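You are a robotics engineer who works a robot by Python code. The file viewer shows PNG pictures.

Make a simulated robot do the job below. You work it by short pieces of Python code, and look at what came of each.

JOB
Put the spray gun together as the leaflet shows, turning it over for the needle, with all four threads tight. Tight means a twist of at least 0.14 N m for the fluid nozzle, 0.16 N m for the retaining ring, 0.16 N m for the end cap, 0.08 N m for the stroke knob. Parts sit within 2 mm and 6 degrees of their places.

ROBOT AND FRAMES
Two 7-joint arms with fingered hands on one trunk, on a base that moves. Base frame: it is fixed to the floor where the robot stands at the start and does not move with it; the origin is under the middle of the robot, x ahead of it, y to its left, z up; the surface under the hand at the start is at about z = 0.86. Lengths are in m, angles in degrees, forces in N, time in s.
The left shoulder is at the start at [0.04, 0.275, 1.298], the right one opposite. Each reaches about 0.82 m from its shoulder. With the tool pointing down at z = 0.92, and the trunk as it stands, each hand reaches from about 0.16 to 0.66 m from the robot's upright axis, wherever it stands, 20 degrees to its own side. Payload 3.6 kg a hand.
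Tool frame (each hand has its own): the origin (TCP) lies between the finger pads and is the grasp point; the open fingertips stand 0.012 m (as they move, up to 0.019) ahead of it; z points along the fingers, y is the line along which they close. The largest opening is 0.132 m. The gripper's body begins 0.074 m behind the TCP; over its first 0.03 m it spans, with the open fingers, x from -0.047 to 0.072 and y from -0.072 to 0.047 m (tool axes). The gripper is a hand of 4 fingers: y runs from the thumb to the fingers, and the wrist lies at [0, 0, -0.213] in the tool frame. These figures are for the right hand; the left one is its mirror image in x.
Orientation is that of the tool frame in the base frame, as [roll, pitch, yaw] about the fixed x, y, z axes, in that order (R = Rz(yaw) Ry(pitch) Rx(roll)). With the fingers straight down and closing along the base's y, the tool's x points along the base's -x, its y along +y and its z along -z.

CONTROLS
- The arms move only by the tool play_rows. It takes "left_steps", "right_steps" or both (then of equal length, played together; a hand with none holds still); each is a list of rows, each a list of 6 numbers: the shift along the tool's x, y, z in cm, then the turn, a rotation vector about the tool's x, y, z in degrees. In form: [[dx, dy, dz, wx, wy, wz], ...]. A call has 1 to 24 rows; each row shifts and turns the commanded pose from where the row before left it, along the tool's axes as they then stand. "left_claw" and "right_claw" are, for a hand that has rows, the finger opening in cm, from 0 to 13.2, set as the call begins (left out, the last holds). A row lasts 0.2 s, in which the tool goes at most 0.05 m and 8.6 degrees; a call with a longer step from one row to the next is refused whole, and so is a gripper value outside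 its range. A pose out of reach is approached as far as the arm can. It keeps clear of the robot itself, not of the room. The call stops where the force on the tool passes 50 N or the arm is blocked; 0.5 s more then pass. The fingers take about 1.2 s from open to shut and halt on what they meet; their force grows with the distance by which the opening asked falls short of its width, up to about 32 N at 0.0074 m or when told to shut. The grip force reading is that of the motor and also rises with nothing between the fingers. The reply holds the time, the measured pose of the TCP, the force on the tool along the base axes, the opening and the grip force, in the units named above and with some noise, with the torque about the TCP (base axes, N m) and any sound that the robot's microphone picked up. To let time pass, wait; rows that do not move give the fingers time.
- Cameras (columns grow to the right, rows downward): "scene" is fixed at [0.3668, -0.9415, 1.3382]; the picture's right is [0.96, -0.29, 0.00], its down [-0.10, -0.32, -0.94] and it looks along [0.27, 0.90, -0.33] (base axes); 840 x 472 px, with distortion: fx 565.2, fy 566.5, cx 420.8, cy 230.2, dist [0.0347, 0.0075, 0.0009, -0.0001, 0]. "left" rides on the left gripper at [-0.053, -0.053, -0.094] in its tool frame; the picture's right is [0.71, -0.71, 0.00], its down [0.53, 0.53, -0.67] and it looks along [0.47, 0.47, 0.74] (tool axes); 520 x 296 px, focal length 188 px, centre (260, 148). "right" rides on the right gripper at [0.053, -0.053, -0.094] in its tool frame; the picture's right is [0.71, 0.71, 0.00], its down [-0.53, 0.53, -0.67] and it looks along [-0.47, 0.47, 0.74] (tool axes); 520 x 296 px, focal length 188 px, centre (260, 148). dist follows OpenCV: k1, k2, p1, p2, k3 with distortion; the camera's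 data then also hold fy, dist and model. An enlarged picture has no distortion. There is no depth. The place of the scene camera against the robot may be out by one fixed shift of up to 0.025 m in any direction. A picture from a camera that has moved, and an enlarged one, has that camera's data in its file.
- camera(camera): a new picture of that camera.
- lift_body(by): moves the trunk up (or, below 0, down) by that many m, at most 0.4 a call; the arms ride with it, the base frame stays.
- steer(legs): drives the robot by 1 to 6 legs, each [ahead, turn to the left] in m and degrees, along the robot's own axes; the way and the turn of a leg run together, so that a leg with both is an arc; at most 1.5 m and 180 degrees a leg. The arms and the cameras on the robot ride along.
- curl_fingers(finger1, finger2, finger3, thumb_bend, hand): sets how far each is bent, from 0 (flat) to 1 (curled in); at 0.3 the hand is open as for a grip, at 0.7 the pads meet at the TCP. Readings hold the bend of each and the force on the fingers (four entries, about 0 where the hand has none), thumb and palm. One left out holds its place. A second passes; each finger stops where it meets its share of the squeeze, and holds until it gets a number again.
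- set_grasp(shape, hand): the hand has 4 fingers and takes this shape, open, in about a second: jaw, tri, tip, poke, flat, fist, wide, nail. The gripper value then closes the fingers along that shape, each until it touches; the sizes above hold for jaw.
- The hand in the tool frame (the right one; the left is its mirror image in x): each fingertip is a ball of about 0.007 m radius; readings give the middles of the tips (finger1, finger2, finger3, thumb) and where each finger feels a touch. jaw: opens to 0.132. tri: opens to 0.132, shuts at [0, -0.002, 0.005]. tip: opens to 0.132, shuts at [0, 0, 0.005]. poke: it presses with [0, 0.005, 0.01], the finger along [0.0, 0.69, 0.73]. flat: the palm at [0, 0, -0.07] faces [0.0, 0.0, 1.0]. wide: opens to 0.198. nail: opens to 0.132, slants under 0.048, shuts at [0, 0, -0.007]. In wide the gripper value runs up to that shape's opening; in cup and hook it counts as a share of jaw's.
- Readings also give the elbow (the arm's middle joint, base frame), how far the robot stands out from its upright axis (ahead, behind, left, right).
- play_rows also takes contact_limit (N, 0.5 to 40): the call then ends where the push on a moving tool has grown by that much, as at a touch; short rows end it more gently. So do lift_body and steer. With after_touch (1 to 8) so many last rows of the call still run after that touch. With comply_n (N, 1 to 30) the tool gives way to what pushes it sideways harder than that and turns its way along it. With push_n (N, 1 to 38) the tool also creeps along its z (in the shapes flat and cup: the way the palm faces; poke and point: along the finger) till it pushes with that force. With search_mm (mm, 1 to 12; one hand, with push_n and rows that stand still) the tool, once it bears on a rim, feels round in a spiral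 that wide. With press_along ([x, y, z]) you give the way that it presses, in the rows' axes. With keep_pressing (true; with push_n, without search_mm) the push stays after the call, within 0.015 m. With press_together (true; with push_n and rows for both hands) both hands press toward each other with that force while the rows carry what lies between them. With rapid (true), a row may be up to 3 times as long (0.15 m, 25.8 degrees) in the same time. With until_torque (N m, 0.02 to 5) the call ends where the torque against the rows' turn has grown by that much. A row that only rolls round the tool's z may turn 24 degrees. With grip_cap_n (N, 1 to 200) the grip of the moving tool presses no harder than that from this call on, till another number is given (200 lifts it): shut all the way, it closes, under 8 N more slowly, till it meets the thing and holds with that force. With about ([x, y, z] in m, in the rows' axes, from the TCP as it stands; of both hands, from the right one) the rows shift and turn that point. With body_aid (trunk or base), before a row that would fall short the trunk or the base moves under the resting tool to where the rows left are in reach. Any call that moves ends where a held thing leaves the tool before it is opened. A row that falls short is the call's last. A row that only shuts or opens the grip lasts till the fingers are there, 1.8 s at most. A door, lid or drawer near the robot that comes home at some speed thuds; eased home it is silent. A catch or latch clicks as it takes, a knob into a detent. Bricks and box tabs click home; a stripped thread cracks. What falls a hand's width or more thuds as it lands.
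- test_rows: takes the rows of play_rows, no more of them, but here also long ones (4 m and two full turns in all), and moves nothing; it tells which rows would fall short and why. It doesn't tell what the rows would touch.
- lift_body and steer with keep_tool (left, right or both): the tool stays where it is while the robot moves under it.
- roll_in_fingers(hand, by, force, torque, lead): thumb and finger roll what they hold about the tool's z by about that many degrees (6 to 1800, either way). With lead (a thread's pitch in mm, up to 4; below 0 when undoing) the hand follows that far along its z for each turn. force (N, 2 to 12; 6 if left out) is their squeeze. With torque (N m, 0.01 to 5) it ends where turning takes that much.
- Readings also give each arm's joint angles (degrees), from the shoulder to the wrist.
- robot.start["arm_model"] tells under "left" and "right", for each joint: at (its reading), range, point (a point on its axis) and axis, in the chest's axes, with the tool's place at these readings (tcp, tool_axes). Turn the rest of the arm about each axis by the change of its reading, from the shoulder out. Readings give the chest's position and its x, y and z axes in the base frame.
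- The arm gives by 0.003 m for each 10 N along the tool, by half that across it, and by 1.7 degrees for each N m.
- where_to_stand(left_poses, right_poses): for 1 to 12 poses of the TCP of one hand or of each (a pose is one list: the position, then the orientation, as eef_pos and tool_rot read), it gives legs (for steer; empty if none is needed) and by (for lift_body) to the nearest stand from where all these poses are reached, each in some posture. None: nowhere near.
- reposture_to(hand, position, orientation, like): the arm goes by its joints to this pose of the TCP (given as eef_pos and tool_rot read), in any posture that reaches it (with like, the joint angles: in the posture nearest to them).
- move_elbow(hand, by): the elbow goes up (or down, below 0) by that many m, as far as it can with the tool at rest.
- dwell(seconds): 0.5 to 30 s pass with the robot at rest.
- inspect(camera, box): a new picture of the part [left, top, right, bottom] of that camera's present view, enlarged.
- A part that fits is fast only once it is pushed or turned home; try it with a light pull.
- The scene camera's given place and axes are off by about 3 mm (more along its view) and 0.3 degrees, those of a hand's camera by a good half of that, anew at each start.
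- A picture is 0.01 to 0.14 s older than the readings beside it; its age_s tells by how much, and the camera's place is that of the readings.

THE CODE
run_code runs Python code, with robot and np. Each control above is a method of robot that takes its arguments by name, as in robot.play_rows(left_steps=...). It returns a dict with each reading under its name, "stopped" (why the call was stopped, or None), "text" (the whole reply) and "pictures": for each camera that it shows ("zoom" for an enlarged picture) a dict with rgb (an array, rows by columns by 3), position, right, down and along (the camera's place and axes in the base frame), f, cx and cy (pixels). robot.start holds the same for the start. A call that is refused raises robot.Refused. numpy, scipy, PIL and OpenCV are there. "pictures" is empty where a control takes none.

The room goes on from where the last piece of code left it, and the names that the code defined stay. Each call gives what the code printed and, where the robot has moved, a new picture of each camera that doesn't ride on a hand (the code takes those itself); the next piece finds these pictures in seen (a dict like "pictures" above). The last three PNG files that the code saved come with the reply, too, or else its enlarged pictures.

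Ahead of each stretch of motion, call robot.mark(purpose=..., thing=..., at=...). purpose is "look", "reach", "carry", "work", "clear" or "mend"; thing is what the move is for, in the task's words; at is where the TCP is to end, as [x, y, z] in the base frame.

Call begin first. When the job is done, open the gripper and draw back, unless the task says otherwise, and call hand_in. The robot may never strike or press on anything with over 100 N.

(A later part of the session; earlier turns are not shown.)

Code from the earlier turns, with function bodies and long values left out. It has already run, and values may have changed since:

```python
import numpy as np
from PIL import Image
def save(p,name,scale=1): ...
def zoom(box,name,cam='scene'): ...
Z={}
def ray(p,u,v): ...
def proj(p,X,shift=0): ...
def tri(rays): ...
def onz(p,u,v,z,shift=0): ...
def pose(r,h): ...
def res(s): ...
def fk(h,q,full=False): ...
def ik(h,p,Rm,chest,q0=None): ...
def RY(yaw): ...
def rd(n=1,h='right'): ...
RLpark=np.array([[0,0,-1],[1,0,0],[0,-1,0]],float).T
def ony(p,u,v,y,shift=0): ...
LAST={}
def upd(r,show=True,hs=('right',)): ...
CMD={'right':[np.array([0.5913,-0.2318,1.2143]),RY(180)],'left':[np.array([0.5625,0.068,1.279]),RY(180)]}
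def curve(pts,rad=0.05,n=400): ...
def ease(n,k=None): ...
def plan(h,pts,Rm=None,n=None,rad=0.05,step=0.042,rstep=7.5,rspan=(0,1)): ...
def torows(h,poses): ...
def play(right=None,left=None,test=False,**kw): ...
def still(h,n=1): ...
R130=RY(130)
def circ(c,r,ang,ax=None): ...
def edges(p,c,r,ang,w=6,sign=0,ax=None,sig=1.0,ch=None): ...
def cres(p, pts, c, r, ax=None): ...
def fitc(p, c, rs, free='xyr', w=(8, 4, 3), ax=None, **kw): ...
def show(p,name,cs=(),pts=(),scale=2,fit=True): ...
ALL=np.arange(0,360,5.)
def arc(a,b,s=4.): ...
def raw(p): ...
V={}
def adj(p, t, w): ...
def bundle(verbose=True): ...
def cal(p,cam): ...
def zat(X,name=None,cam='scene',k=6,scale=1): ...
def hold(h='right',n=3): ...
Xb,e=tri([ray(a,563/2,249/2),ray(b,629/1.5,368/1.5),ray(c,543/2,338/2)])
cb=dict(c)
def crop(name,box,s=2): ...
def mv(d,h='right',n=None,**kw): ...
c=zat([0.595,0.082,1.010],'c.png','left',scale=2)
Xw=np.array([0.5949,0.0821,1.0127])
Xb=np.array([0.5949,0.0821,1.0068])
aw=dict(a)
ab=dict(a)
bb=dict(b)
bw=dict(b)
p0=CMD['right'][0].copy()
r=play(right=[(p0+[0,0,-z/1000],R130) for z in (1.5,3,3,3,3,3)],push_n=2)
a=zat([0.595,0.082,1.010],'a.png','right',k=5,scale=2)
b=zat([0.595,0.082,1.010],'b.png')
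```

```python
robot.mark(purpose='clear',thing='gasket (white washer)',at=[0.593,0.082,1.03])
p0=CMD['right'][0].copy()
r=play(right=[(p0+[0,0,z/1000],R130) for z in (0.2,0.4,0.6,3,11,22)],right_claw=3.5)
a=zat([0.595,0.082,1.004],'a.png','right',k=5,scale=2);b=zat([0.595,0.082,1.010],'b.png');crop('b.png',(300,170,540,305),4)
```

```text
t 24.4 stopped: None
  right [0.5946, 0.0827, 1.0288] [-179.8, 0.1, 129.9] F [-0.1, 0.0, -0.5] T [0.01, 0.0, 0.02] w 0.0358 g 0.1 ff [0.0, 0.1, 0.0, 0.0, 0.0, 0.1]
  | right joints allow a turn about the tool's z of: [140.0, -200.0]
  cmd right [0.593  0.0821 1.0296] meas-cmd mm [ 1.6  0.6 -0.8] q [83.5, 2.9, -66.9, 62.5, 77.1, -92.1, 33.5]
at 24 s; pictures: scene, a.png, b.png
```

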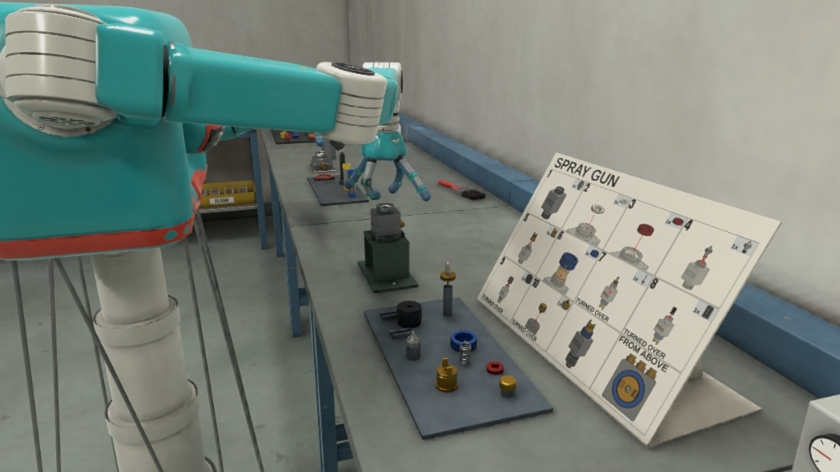

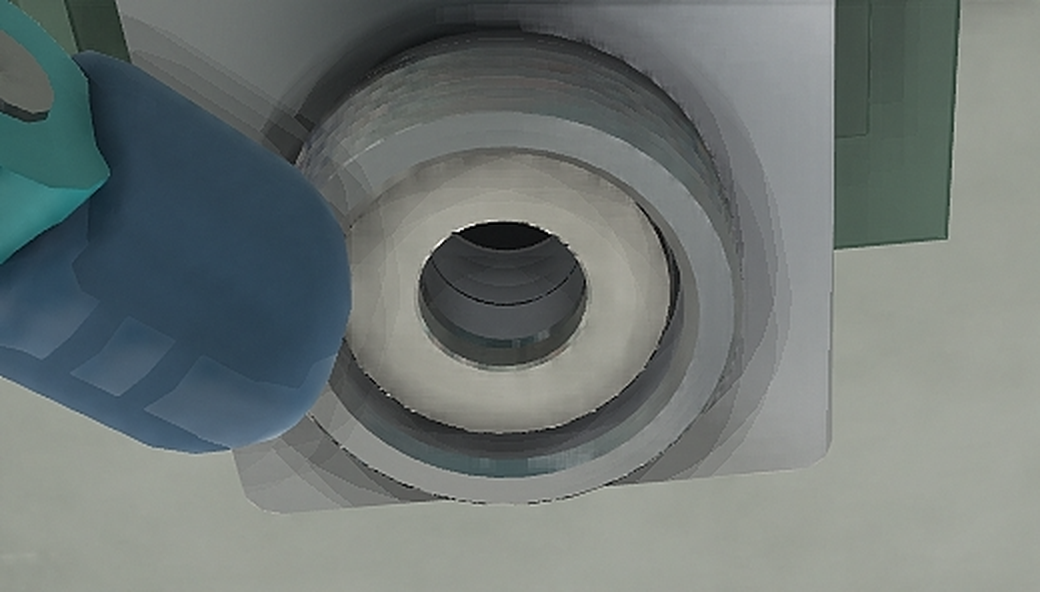

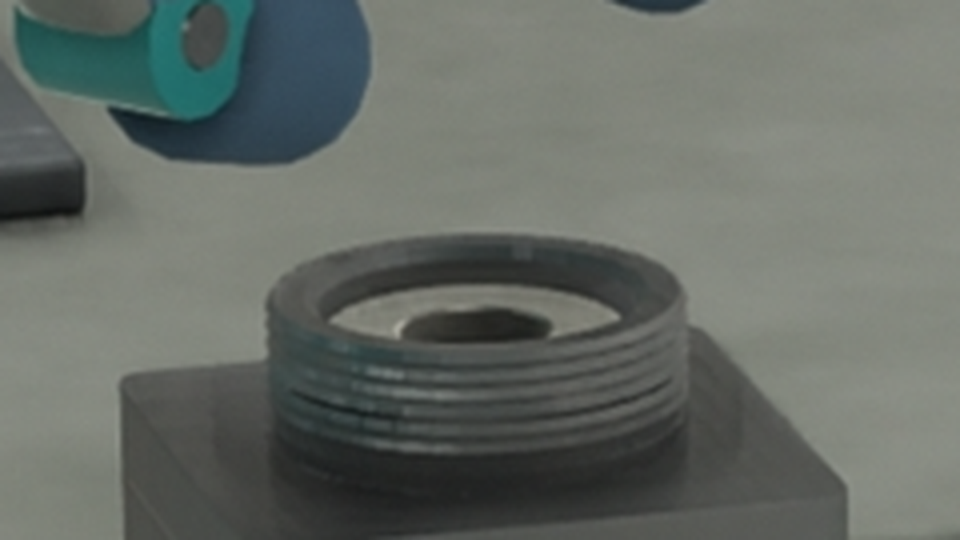

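```python
ab=dict(a);cb_,_=fitc(ab,[0.595,0.0821,1.0068],[(0.0133,0,arc(-60,200),0),(0.0165,0,arc(-60,60),0)],w=(6,3,2))
aw=dict(a);fitc(aw,[0.595,0.0821,1.0045],[(0.0062,0,ALL,0)],w=(6,3,2))
BODYCMD=np.array([0.5931,0.0821])
RD=np.array([0.6634,-0.3075])
robot.mark(purpose='reach',thing='red air baffle ring',at=[*RD,0.880])
upd(robot.set_grasp(shape='tip',hand='right'))
r=play(right=plan('right',[[0.60,0.05,1.04],[*RD,1.03],[*RD,0.915]],rad=[0.03,0.10],step=0.045),right_claw=3.8)
print(r['right_fingertips'])
a=zat([*RD,0.876],'a.png','right',k=3,scale=2);b=zat([*RD,0.895],'b.png',scale=1.5)
```

```text
fit [ 594.72   81.16 1006.8 ] r [14.09 16.62] med px 0.22 n 93
fit [ 593.81   81.1  1004.5 ] r [6.18] med px 0.2 n 65
t 25.3 stopped: None
  right [0.5946, 0.0828, 1.0285] [-179.8, 0.1, 129.9] F [0.0, 0.5, 0.4] T [0.03, 0.02, -0.04] w 0.131 g 0.1 ff [0.0, 0.0, 0.0, 0.0, 0.0, 0.1]
t 28.6 stopped: None
  right [0.6637, -0.3064, 0.9135] [-179.9, 0.1, 129.9] F [0.5, -0.4, -0.2] T [0.02, -0.01, -0.02] w 0.0386 g 0.1 ff [0.0, 0.0, 0.1, 0.0, 0.0, 0.0]
  | right joints allow a turn about the tool's z of: [180.0, -170.0]
  cmd right [ 0.6634 -0.3075  0.915 ] meas-cmd mm [ 0.3  1.1 -1.5] q [56.6, 49.2, -64.3, 78.2, 74.7, -79.1, -1.4]
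[[0.0926, 0.0002, -0.0055], [-0.0001, 0.0263, 0.0049], [-0.0964, 0.0, -0.0107], [0.0, -0.0264, 0.0045]]
at 29 s; pictures: scene, a.png, b.png
```

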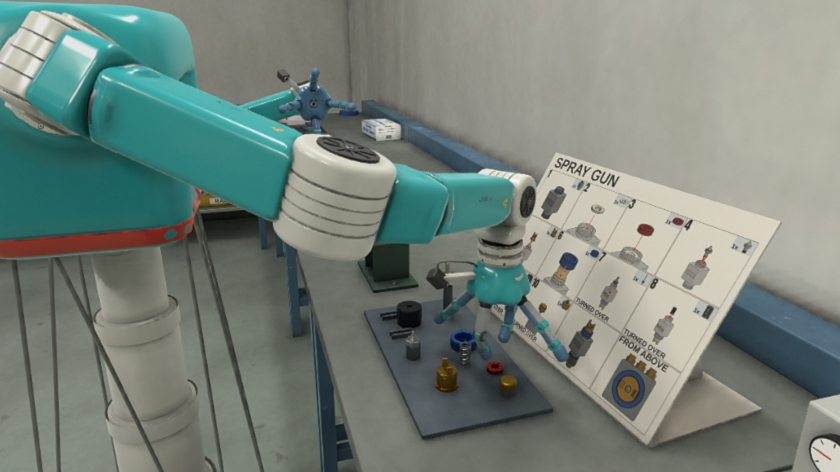

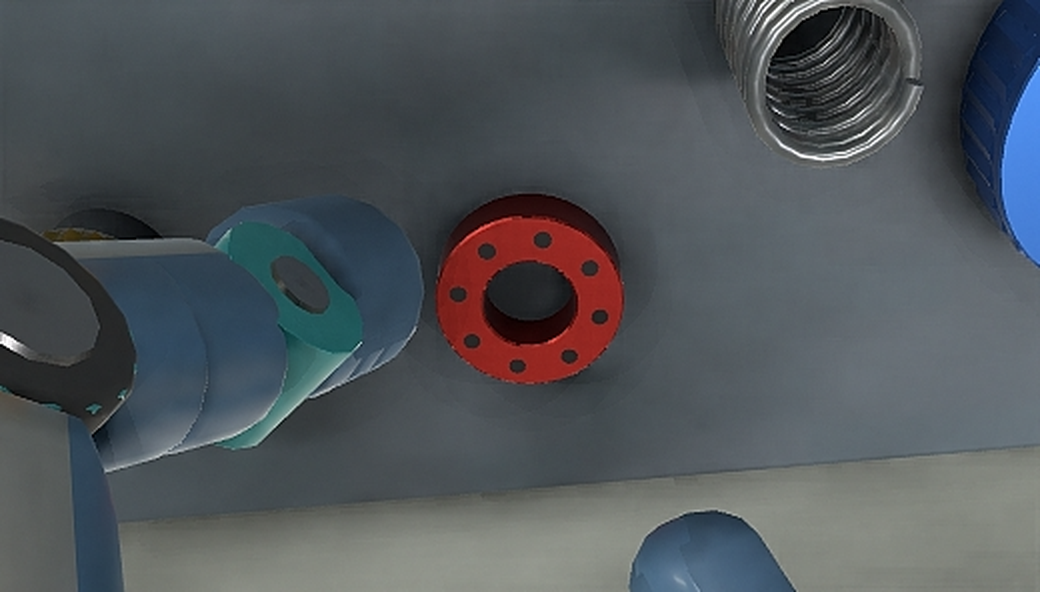

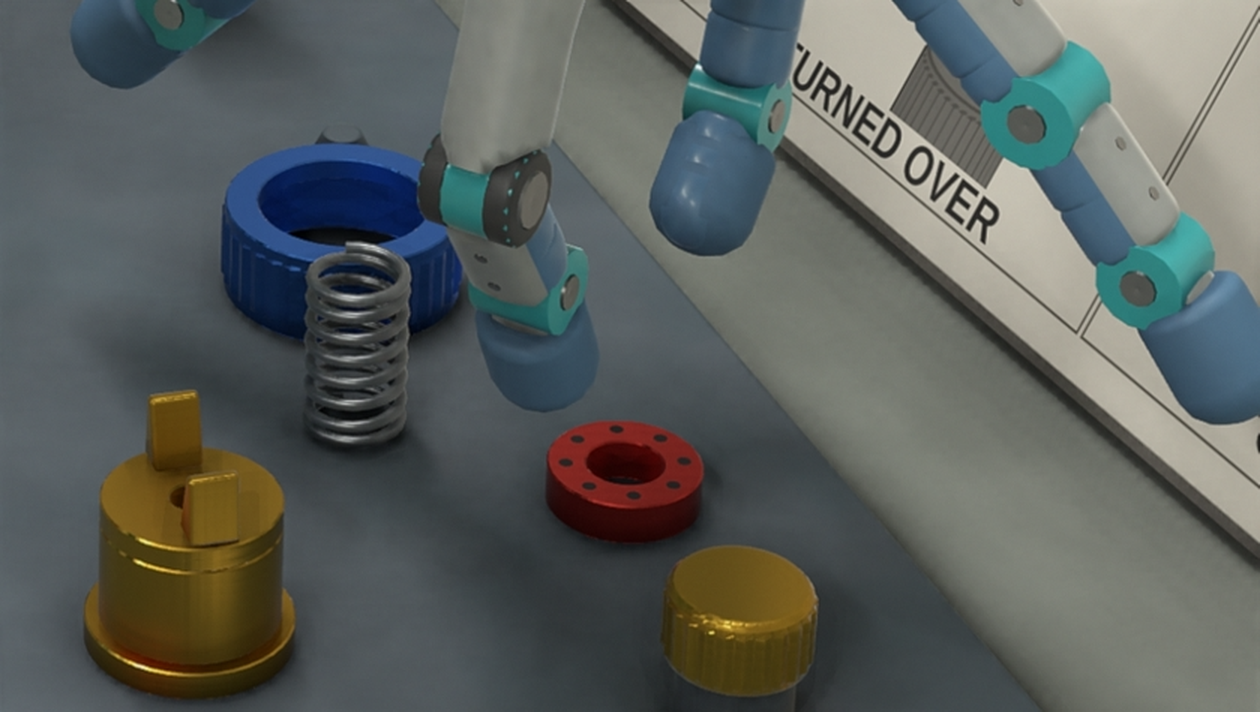

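```python
s2=np.sqrt(.5);al=np.radians(42.0)
MOUNT={'right':dict(position=np.array([0.053,-0.053,-0.094]),right=np.array([s2,s2,0]),along=np.array([-s2*np.sin(al),s2*np.sin(al),np.cos(al)])),
       'left':dict(position=np.array([-0.053,-0.053,-0.094]),right=np.array([s2,-s2,0]),along=np.array([s2*np.sin(al),s2*np.sin(al),np.cos(al)]))}
for h in MOUNT:
    m=MOUNT[h];m['down']=np.cross(m['along'],m['right']);MOUNT[h]=cal(m,h)
print(MOUNT)
def incmd(p,h='right',pose_=None):
    P,R=pose_ or CMD[h];q=dict(p);m=MOUNT[h];q['position']=P+R@m['position']
    for k in('right','down','along'): q[k]=R@m[k]
    q.pop('_fit',None);return q
ac=incmd(a);print(ac['position']-a['position'],ac['along']-a['along'])
X,e=tri([ray(ac,530/2,303/2),ray(b,625/1.5,462/1.5)]);print(X,e)
c1,_=fitc(ac,X,[(0.0124,0,arc(-100,100),0),(0.0062,0,arc(90,270),0)],w=(5,3,2))
c2,_=fitc(b,X,[(0.0124,0,arc(-10,170),0),(0.0062,0,ALL,0)],w=(3,2))
show(ac,'a.png',pts=[CMD['right'][0]+CMD['right'][1]@np.array(t) for t in LAST['right_fingertips']])
```

```text
{'right': {'position': array([ 0.0535, -0.0535, -0.0936]), 'right': array([ 0.7074,  0.7068, -0.0015]), 'along': array([-0.4727,  0.4747,  0.7424]), 'down': array([-0.5255,  0.5245, -0.6699])}, 'left': {'position': array([-0.0535, -0.0535, -0.0941]), 'right': array([ 0.7072, -0.707 , -0.    ]), 'along': array([0.4725, 0.4726, 0.7439]), 'down': array([ 0.526 ,  0.5261, -0.6683])}}
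[-0.0016 -0.0014  0.0009] [0.0037 0.0011 0.0031]
[ 0.6636 -0.3072  0.8757] [np.float64(0.00011280239729903514), np.float64(0.00011280239729913174)]
fit [ 664.   -307.3   875.68] r [12.43  6.33] med px 0.23 n 95
fit [ 663.31 -307.79  875.68] r [12.29  6.19] med px 0.23 n 117
at 29 s; pictures: a.png
```

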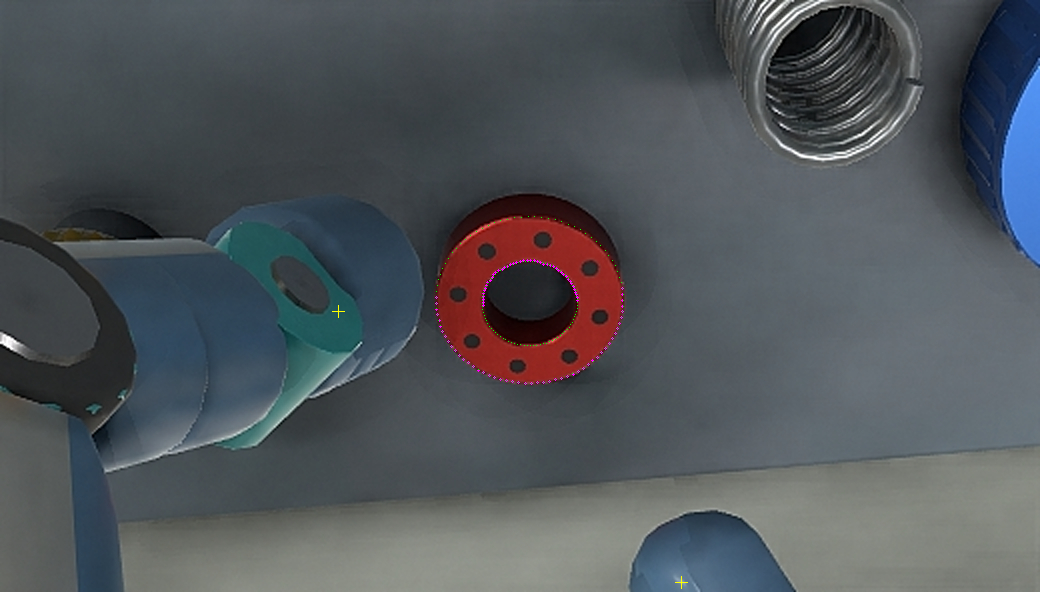

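```python
RD=np.array([0.6637,-0.3073])
r=play(right=plan('right',[*RD,0.8808],step=0.01))
a=zat([*RD,0.876],'a.png','right',k=3,scale=2)
if abs(r['right_wrist_force'][2])<5:
    r=play(right=still('right',4),right_claw=0,grip_cap_n=8)
    print(r.get('right_mean force'),r['right_fingertips'],r.get('right_touch'))
a=zat([*RD,0.876],'b.png','right',k=3,scale=2);b=zat([*RD,0.885],'c.png',scale=1.5)
```

```text
t 30.0 stopped: None
  right [0.6652, -0.3067, 0.8812] [-179.8, 0.1, 129.9] F [1.0, -0.5, 1.8] T [0.04, -0.03, 0.01] w 0.0388 g 0.1 ff [0.0, 1.9, 0.0, 0.0, 0.0, 0.0]
  | right joints allow a turn about the tool's z of: [180.0, -170.0]
  cmd right [ 0.6637 -0.3073  0.8808] meas-cmd mm [1.5 0.6 0.4] q [54.5, 46.4, -65.2, 73.9, 72.8, -75.9, -3.2]
t 32.1 stopped: None
  right [0.6649, -0.3069, 0.8813] [-179.8, 0.1, 129.9] F [-0.4, 0.3, 2.3] T [0.04, -0.01, 0.0] w 0.0225 g 3.7 ff [0.0, 4.1, 0.0, 0.1, 3.3, 0.0]
  | right joints allow a turn about the tool's z of: [180.0, -170.0]
  cmd right [ 0.6637 -0.3073  0.8808] meas-cmd mm [1.2 0.4 0.5] q [54.5, 46.4, -65.2, 73.9, 72.8, -75.9, -3.1]
[0.33, 0.01, 1.97] [[0.0846, 0.0, -0.0003], [-0.0002, 0.015, 0.0053], [-0.0846, 0.0003, -0.0001], [0.0012, -0.0182, 0.0047]] [None, [-0.0013, 0.0118, 0.0071], None, [-0.0012, -0.0136, 0.0048]]
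at 32 s; pictures: scene, a.png, b.png, c.png
```

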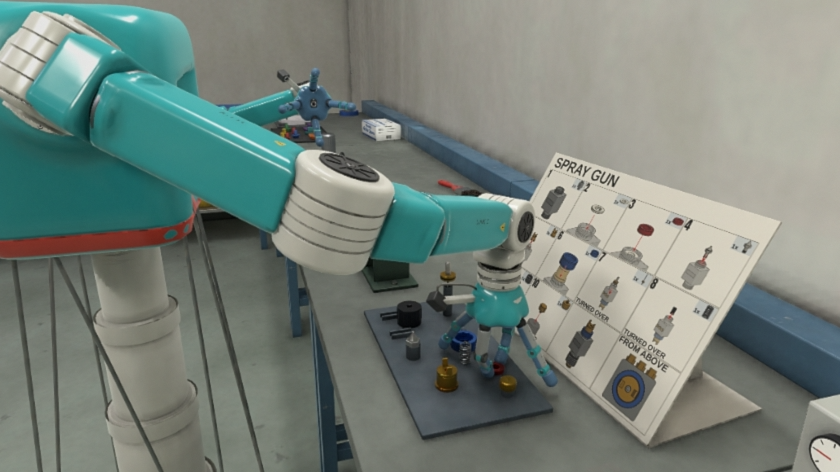

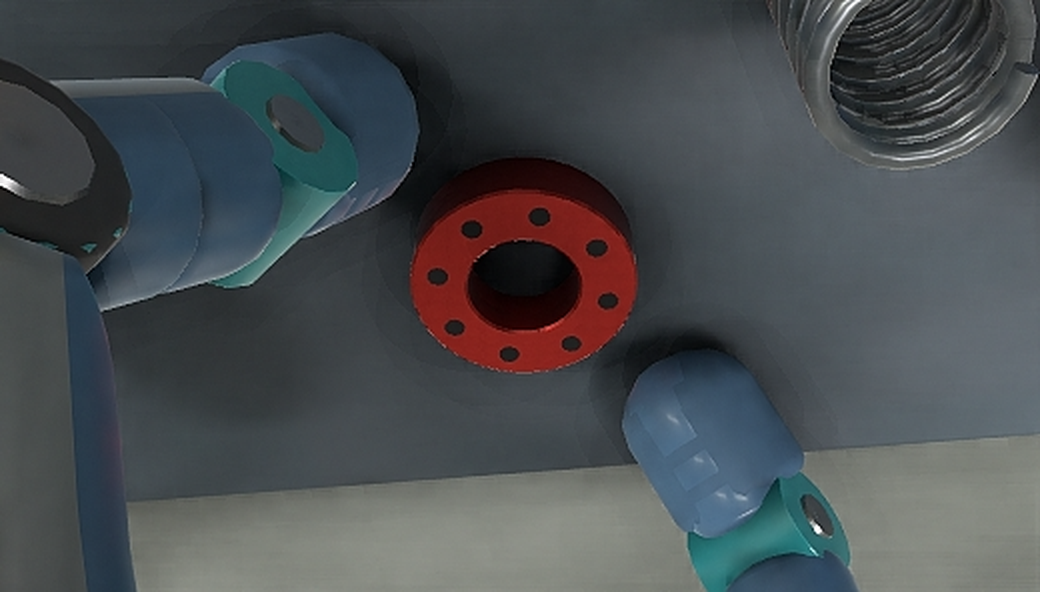

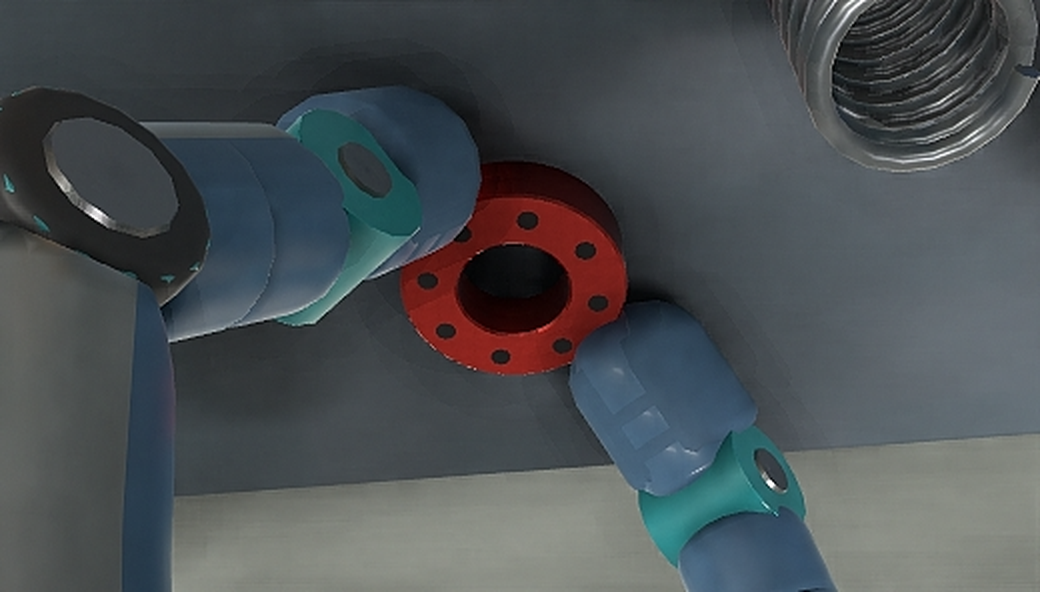

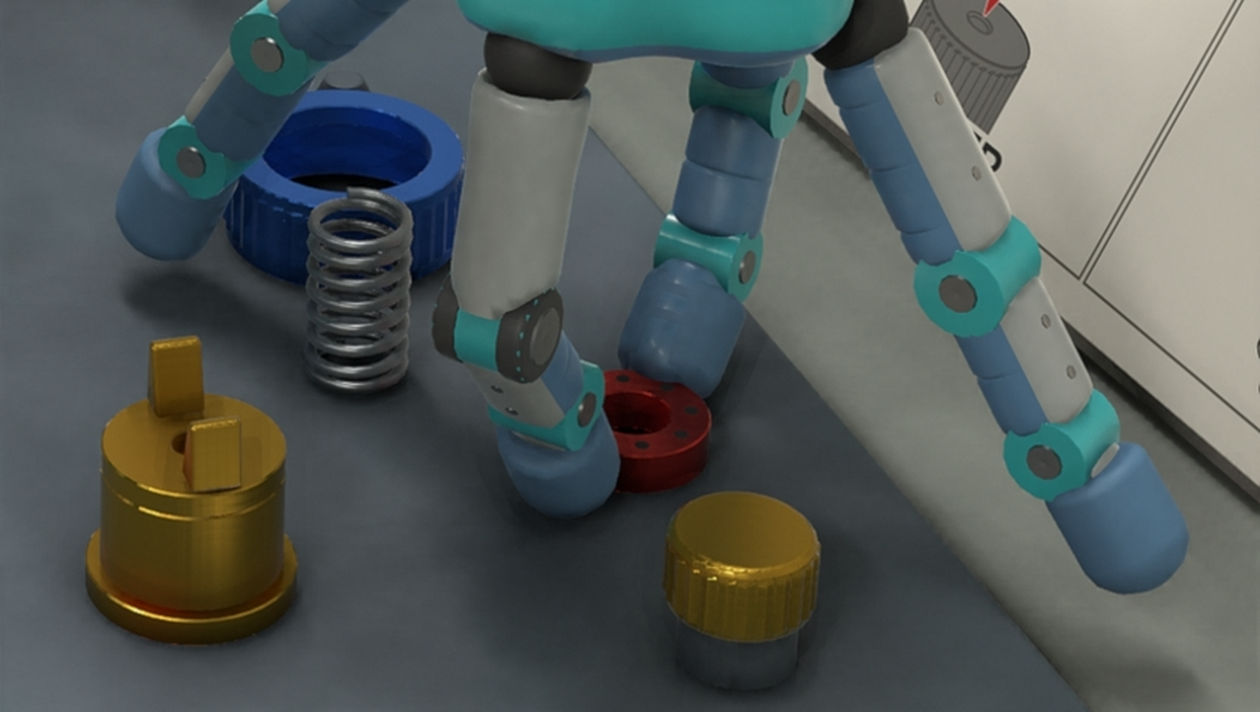

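```python
robot.mark(purpose='carry',thing='red air baffle ring',at=[*BODYCMD,1.018])
p0=CMD['right'][0].copy()
r=play(right=[(p0+[0,0,z],R130) for z in (0.004,0.014,0.03)])
print(r['right_fingertips'],r.get('right_touch'))
if r['right_gripper_width']>0.018 and not r['stopped']:
    r=play(right=plan('right',[[*RD,1.06],[*BODYCMD,1.06],[*BODYCMD,1.026]],rad=[0.11,0.03],step=0.042))
a=zat([*BODYCMD,1.015],'a.png','right',k=4,scale=2);b=zat([0.595,0.082,1.010],'b.png');crop('b.png',(300,140,540,305),4)
print(r['right_fingertips'],r.get('right_touch'))
```

```text
t 33.3 stopped: None
  right [0.6647, -0.3068, 0.9102] [-179.8, 0.1, 129.9] F [0.5, -0.9, -0.3] T [-0.01, 0.0, -0.02] w 0.0226 g 3.1 ff [0.0, 2.7, 0.0, 0.0, 2.9, 0.0]
  | right joints allow a turn about the tool's z of: [180.0, -170.0]
  cmd right [ 0.6637 -0.3073  0.9108] meas-cmd mm [ 1.   0.5 -0.6] q [56.1, 48.9, -63.8, 77.9, 74.2, -79.1, -1.6]
[[0.0846, 0.0, -0.0003], [-0.0002, 0.015, 0.0053], [-0.0871, -0.0004, -0.0027], [0.0, -0.0166, 0.0048]] [None, [-0.0008, 0.0118, 0.0058], None, [-0.0014, -0.0125, 0.006]]
t 35.5 stopped: stopped in row 9 (right hand): the held thing left the tool; the commanded pose is now the measured one
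  right [0.6413, -0.1831, 1.0581] [-179.8, 0.1, 129.9] F [-0.1, 0.3, -0.1] T [-0.02, 0.02, 0.01] w 0.008 g 0.0 ff [0.0, 0.1, 0.1, 0.0, 0.1, 0.0]
  | right joints allow a turn about the tool's z of: [160.0, -190.0] / heard: thud / stopped in row 9 (right hand): the held thing left the tool; the commanded pose is now the measured one
  cmd right [ 0.6413 -0.1831  1.0581] meas-cmd mm [0. 0. 0.] q [71.9, 43.9, -61.1, 90.9, 82.2, -95.3, 19.2]
[[0.0954, 0.0006, -0.0088], [0.0, 0.0108, 0.0057], [-0.0939, 0.0006, -0.0074], [0.0002, -0.0119, 0.0064]] None
at 36 s; pictures: scene, a.png, b.png
```

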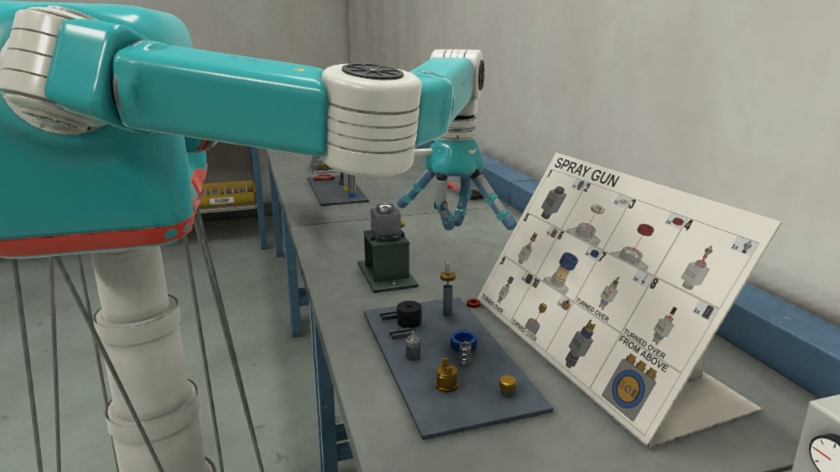

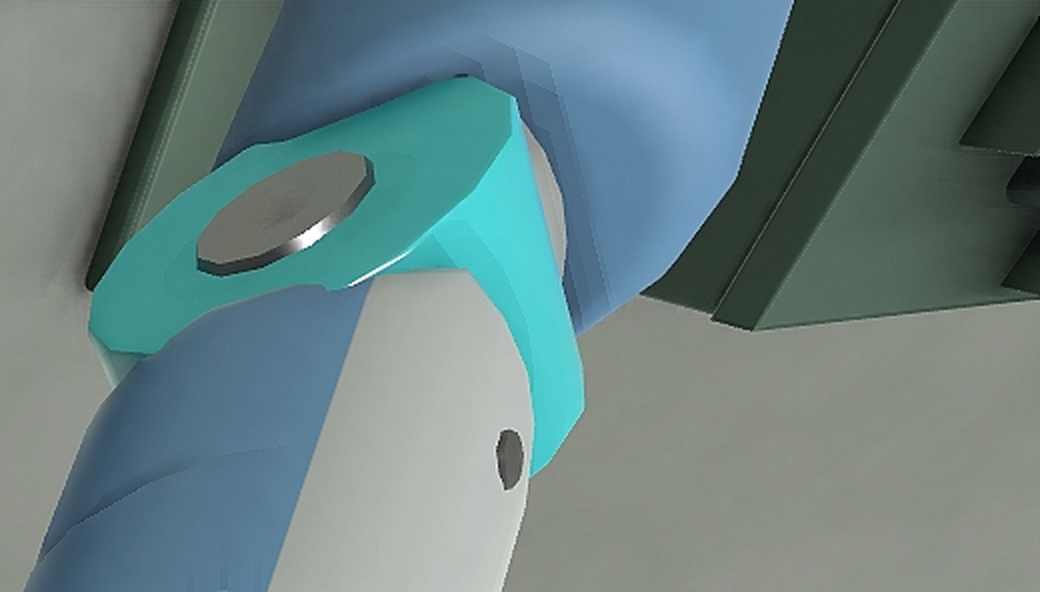

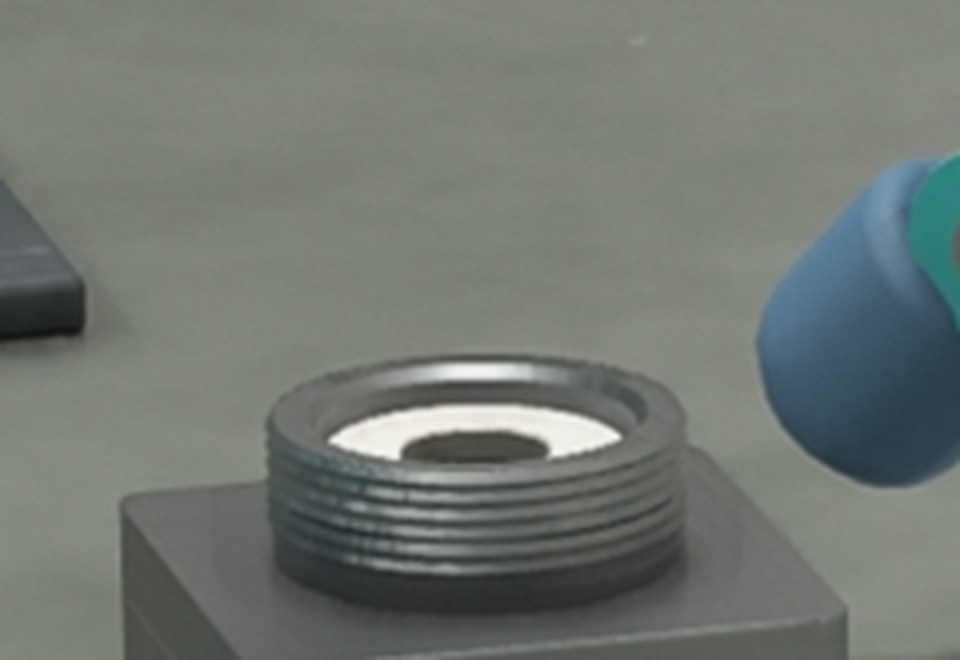

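```python
b=zat([0.70,-0.09,0.875],'a.png',scale=1.5);bt=zat([0.62,-0.25,0.88],'b.png',k=3.2,scale=1.5)
a=zat([0.70,-0.09,0.87],'c.png','right',k=2.5,scale=2)
```

```text
at 36 s; pictures: a.png, b.png, c.png
```

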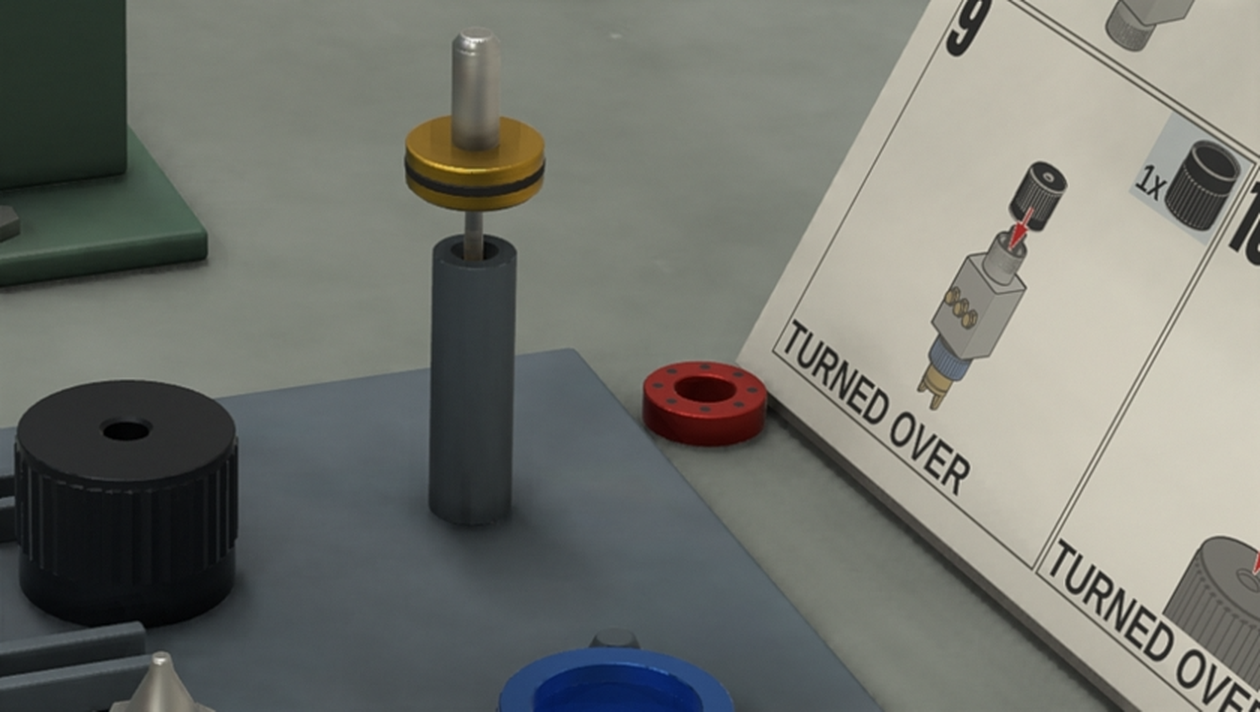

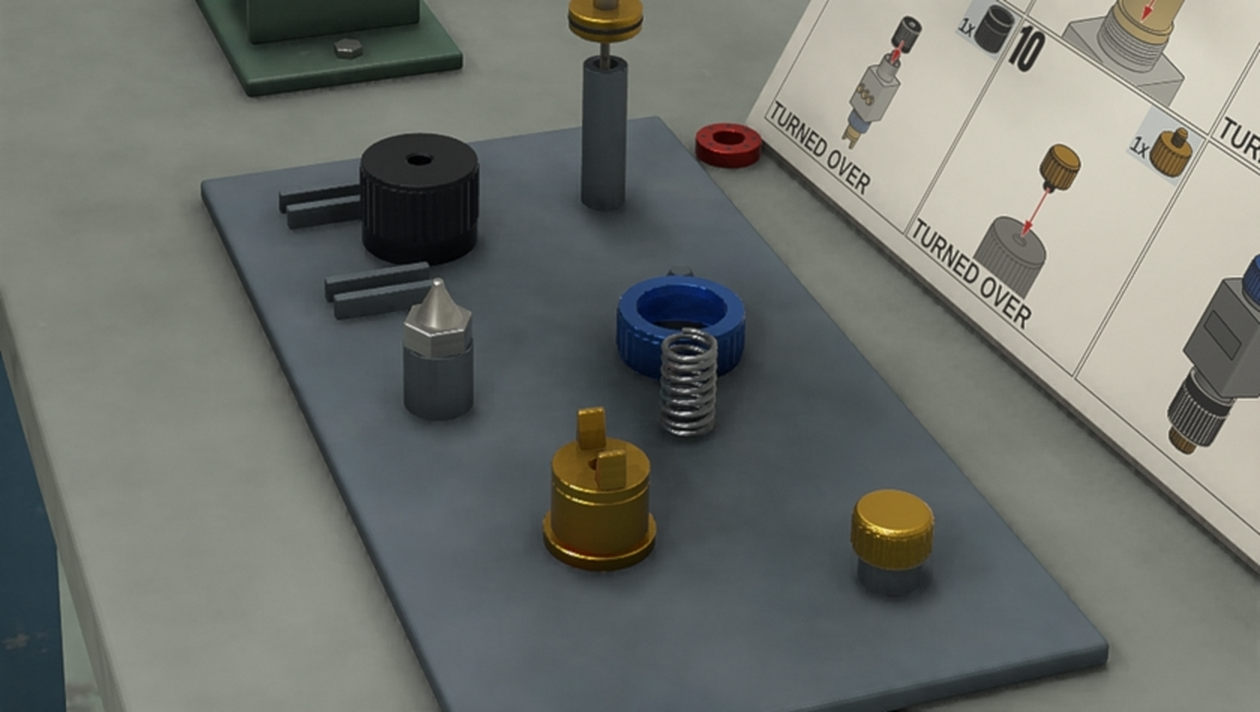

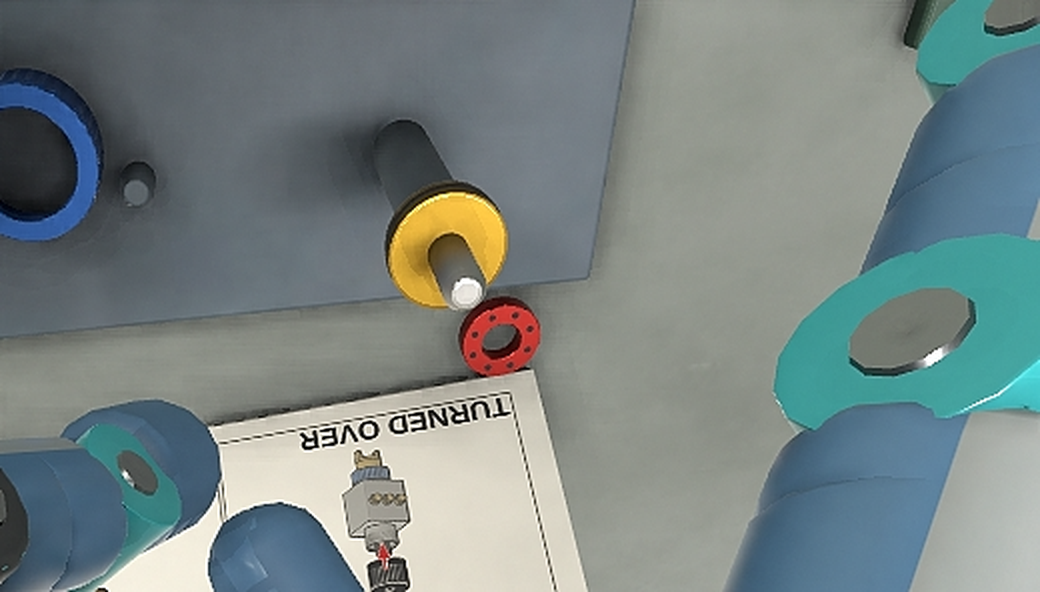

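```python
X,e=tri([ray(a,501/2,340/2),ray(b,705/1.5,388/1.5)]);print('ring',X,e)
c1,_=fitc(b,X,[(0.0124,0,arc(-10,170),0),(0.0062,0,ALL,0)],w=(3,2));RD2=c1
Lc,e=tri([ray(a,534/2,369/2),ray(b,735/1.5,362/1.5)]);print('leaflet corner',Lc,e)
print('tray corner',tri([ray(a,588/2,277/2),ray(b,574/1.5,349/1.5)]))
sa=cal(raw(Z['s_all']),'scene');rf=cal(raw(Z['r1full']),'right')
Lt,e=tri([ray(sa,433,32),ray(rf,444/2,459/2)]);print('leaflet top',Lt,e)
Lb=onz(sa,558,433,Lc[2]);print(Lb)
n_=np.cross(Lt-Lc,Lb-Lc);n_/=np.linalg.norm(n_);print(n_)
st=cal(V['s_stand'][0],'scene')
for uv in [(366,443),(574,417),(293,309)]: print('stand plate',onz(st,*uv,0.867))
print('needle',tri([ray(a,466/2,292/2),ray(b,476/1.5,35/1.5)]))
q=LAST['right_joint angles']
for dz in (0,-0.08):
  for P_ in ([0.714,-0.03,0.875],[0.70,-0.045,0.862],[0.68,-0.02,0.862]):
    qq,e=ik('right',np.array(P_),RY(0),np.array([0.15,0,1.269+dz]),[70,30,-70,50,80,-70,140]);print(dz,P_,np.round(qq),round(e,1))
play(right=plan('right',[[0.714,-0.03,1.05],[0.714,-0.03,0.875]],RY(0),rspan=(0,0.6),rstep=8.5)[:24],test=True)
```

```text
ring [ 0.7154 -0.0927  0.8671] [np.float64(9.223351599592095e-05), np.float64(9.223351599573371e-05)]
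fit [714.95 -93.33 867.12] r [12.33  6.1 ] med px 0.24 n 117
leaflet corner [ 0.7274 -0.0799  0.8653] [np.float64(0.0004846006966120277), np.float64(0.00048460069661199326)]
tray corner (array([ 0.6964, -0.0682,  0.8669]), [np.float64(0.00017366690994429732), np.float64(0.00017366690994408932)])
leaflet top [ 0.8746 -0.0638  1.1247] [np.float64(0.0016109475805249009), np.float64(0.0016109475805251466)]
[ 0.7787 -0.4922  0.8653]
[ 0.8619  0.1072 -0.4957]
stand plate [0.5511 0.0045 0.867 ]
stand plate [0.6389 0.0044 0.867 ]
stand plate [0.5484 0.1516 0.867 ]
needle (array([ 0.6522, -0.1302,  0.9668]), [np.float64(0.0002537252540741839), np.float64(0.0002537252540739836)])
0 [0.714, -0.03, 0.875] [ 77.  -6. -88.  11.  96. -69. 121.] 9.3
0 [0.7, -0.045, 0.862] [ 73.  -1. -76.  21.  80. -71. 126.] 0.0
0 [0.68, -0.02, 0.862] [ 72.   0. -77.  31.  78. -72. 134.] 0.0
-0.08 [0.714, -0.03, 0.875] [ 82.   5. -79.  32.  88. -79. 132.] 0.0
-0.08 [0.7, -0.045, 0.862] [ 80.  11. -80.  45.  86. -77. 138.] 0.0
-0.08 [0.68, -0.02, 0.862] [ 80.  10. -81.  49.  86. -77. 144.] 0.0
every row is in reach
right fingertips at the last pose, as now bent (base frame): [[0.81, -0.028, 0.928], [0.715, -0.036, 0.914], [0.62, -0.029, 0.927], [0.715, -0.02, 0.914]]
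at 36 s; pictures: scene
```

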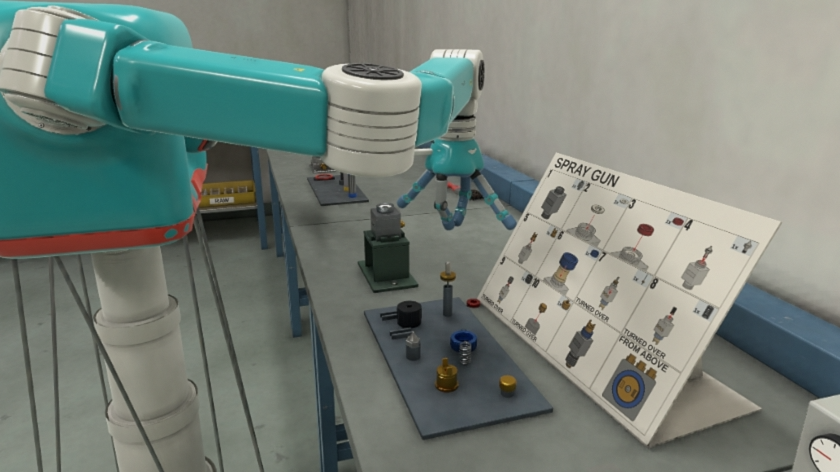

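```python
R0=RY(0)
robot.mark(purpose='mend',thing='dropped red air baffle ring: slide it out of the gap',at=[0.7151,-0.041,0.876])
upd(robot.set_grasp(shape='nail',hand='right'))
CMD['right']=[np.array([0.6413,-0.1831,1.0581]),R130]
pp=plan('right',[[0.69,-0.06,1.05],[0.7151,-0.041,1.005]],R0,rstep=8.3,rspan=(0,1));print(len(pp))
r=play(right=pp,right_claw=9.0,grip_cap_n=200)
print(r['right_fingertips'],r['chest position'])
a=zat([0.715,-0.08,0.89],'a.png','right',k=1.5,scale=2)
```

```text
t 36.6 stopped: None
  right [0.6427, -0.1815, 1.0598] [-179.8, 0.1, 129.9] F [-0.4, 0.8, 0.5] T [0.02, 0.0, -0.01] w 0.1317 g 0.1 ff [0.1, 0.0, 0.1, 0.0, 0.0, 0.0]
19
t 40.9 stopped: None
  right [0.7159, -0.0399, 1.0062] [179.8, 0.1, -0.3] F [-1.2, 0.9, -0.1] T [0.0, 0.01, -0.02] w 0.0898 g 0.0 ff [0.1, 0.0, 0.1, 0.0, 0.0, 0.0]
  | right joints allow a turn about the tool's z of: [40.0, -300.0]
  cmd right [ 0.7151 -0.041   1.005 ] meas-cmd mm [0.8 1.1 1.2] q [79.0, 8.5, -58.0, 41.4, 69.1, -90.8, 134.9]
[[0.0929, 0.0004, -0.0063], [-0.0004, 0.0515, 0.0051], [-0.0938, 0.0001, -0.0057], [-0.0002, -0.0512, 0.0053]] [0.1515, 0.0001, 1.2746]
at 41 s; pictures: scene, a.png
```

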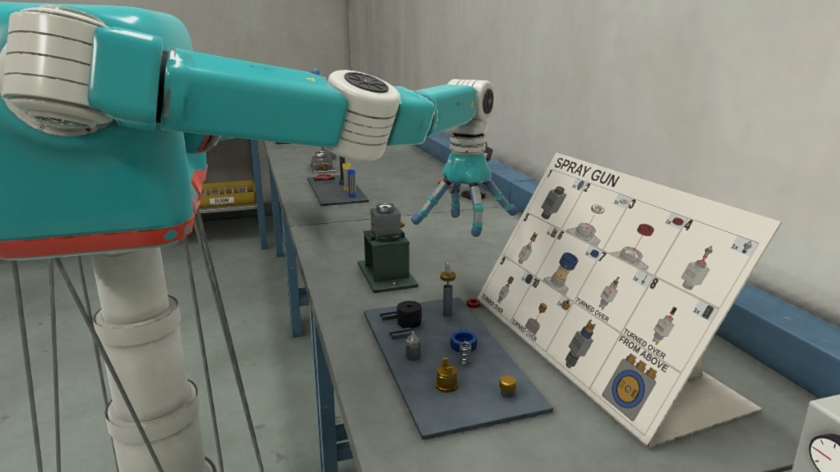

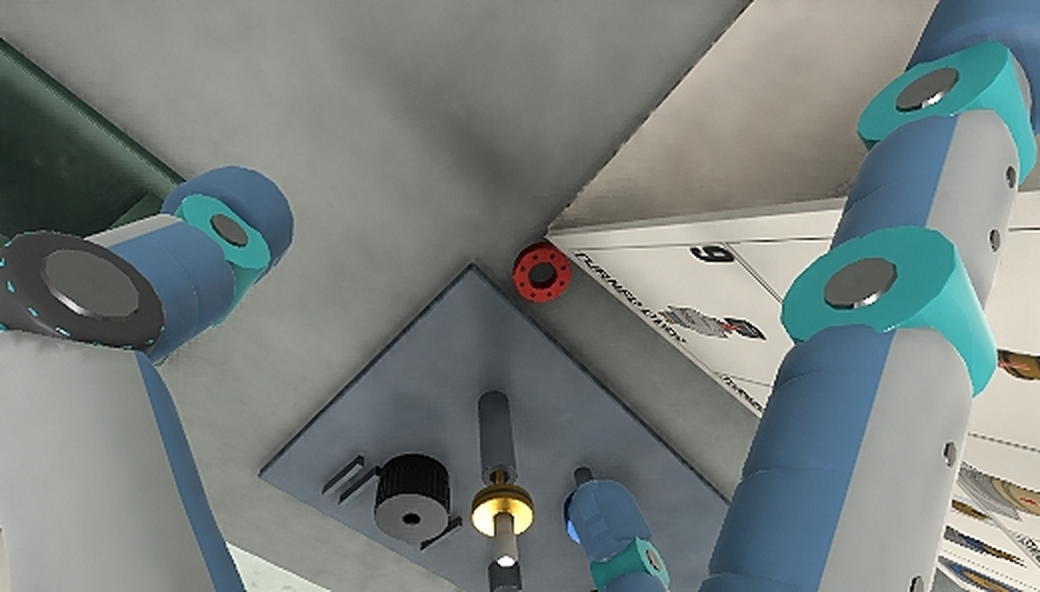

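```python
r=upd(robot.lift_body(by=-0.1),hs=('right','left'));print(r['chest position'],r['chest axes'],r['right_joint angles'])
CMD['right']=[np.array(r['right_eef_pos']),R0];CMD['left']=[np.array(r['left_eef_pos']),RLpark]
a=zat([0.715,-0.09,0.88],'a.png','right',k=3,scale=2);b=zat([0.715,-0.09,0.885],'b.png',scale=1.5)
ac=incmd(a);fitc(ac,[0.7151,-0.093,0.8671],[(0.0124,0,arc(150,330),0),(0.0062,0,arc(-30,150),0)],w=(10,5,3,2))
T=[CMD['right'][0]+R0@np.array(t) for t in r['right_fingertips']];print(T[1])
show(ac,'a.png',pts=T);show(b,'b.png',pts=T,scale=1.5)
```

```text
t 42.6 stopped: None
  right [0.7163, -0.0386, 0.906] [179.8, 0.1, -0.1] F [0.2, -0.3, -0.3] T [-0.01, 0.0, 0.02] w 0.0898 g 0.1 ff [0.0, 0.0, 0.0, 0.0, 0.0, 0.0]
  left [0.4995, 0.2991, 1.0721] [101.1, 89.9, 11.2] F [0.3, 0.6, 0.5] T [0.0, -0.04, -0.02] w 0.1317 g 0.1 ff [0.0, 0.0, 0.0, 0.1, 0.0, 0.0]
[0.1548, 0.0005, 1.1772] [[0.9998, 0.0, -0.0203], [0.0, 1.0, 0.0], [0.0203, 0.0, 0.9998]] [72.1, 1.7, -30.9, 42.9, 40.1, -100.6, 129.0]
fit [718.47 -90.6  867.1 ] r [12.17  6.3 ] med px 0.01 n 90
[ 0.7159 -0.0901  0.9009]
at 43 s; pictures: scene, a.png, b.png
```

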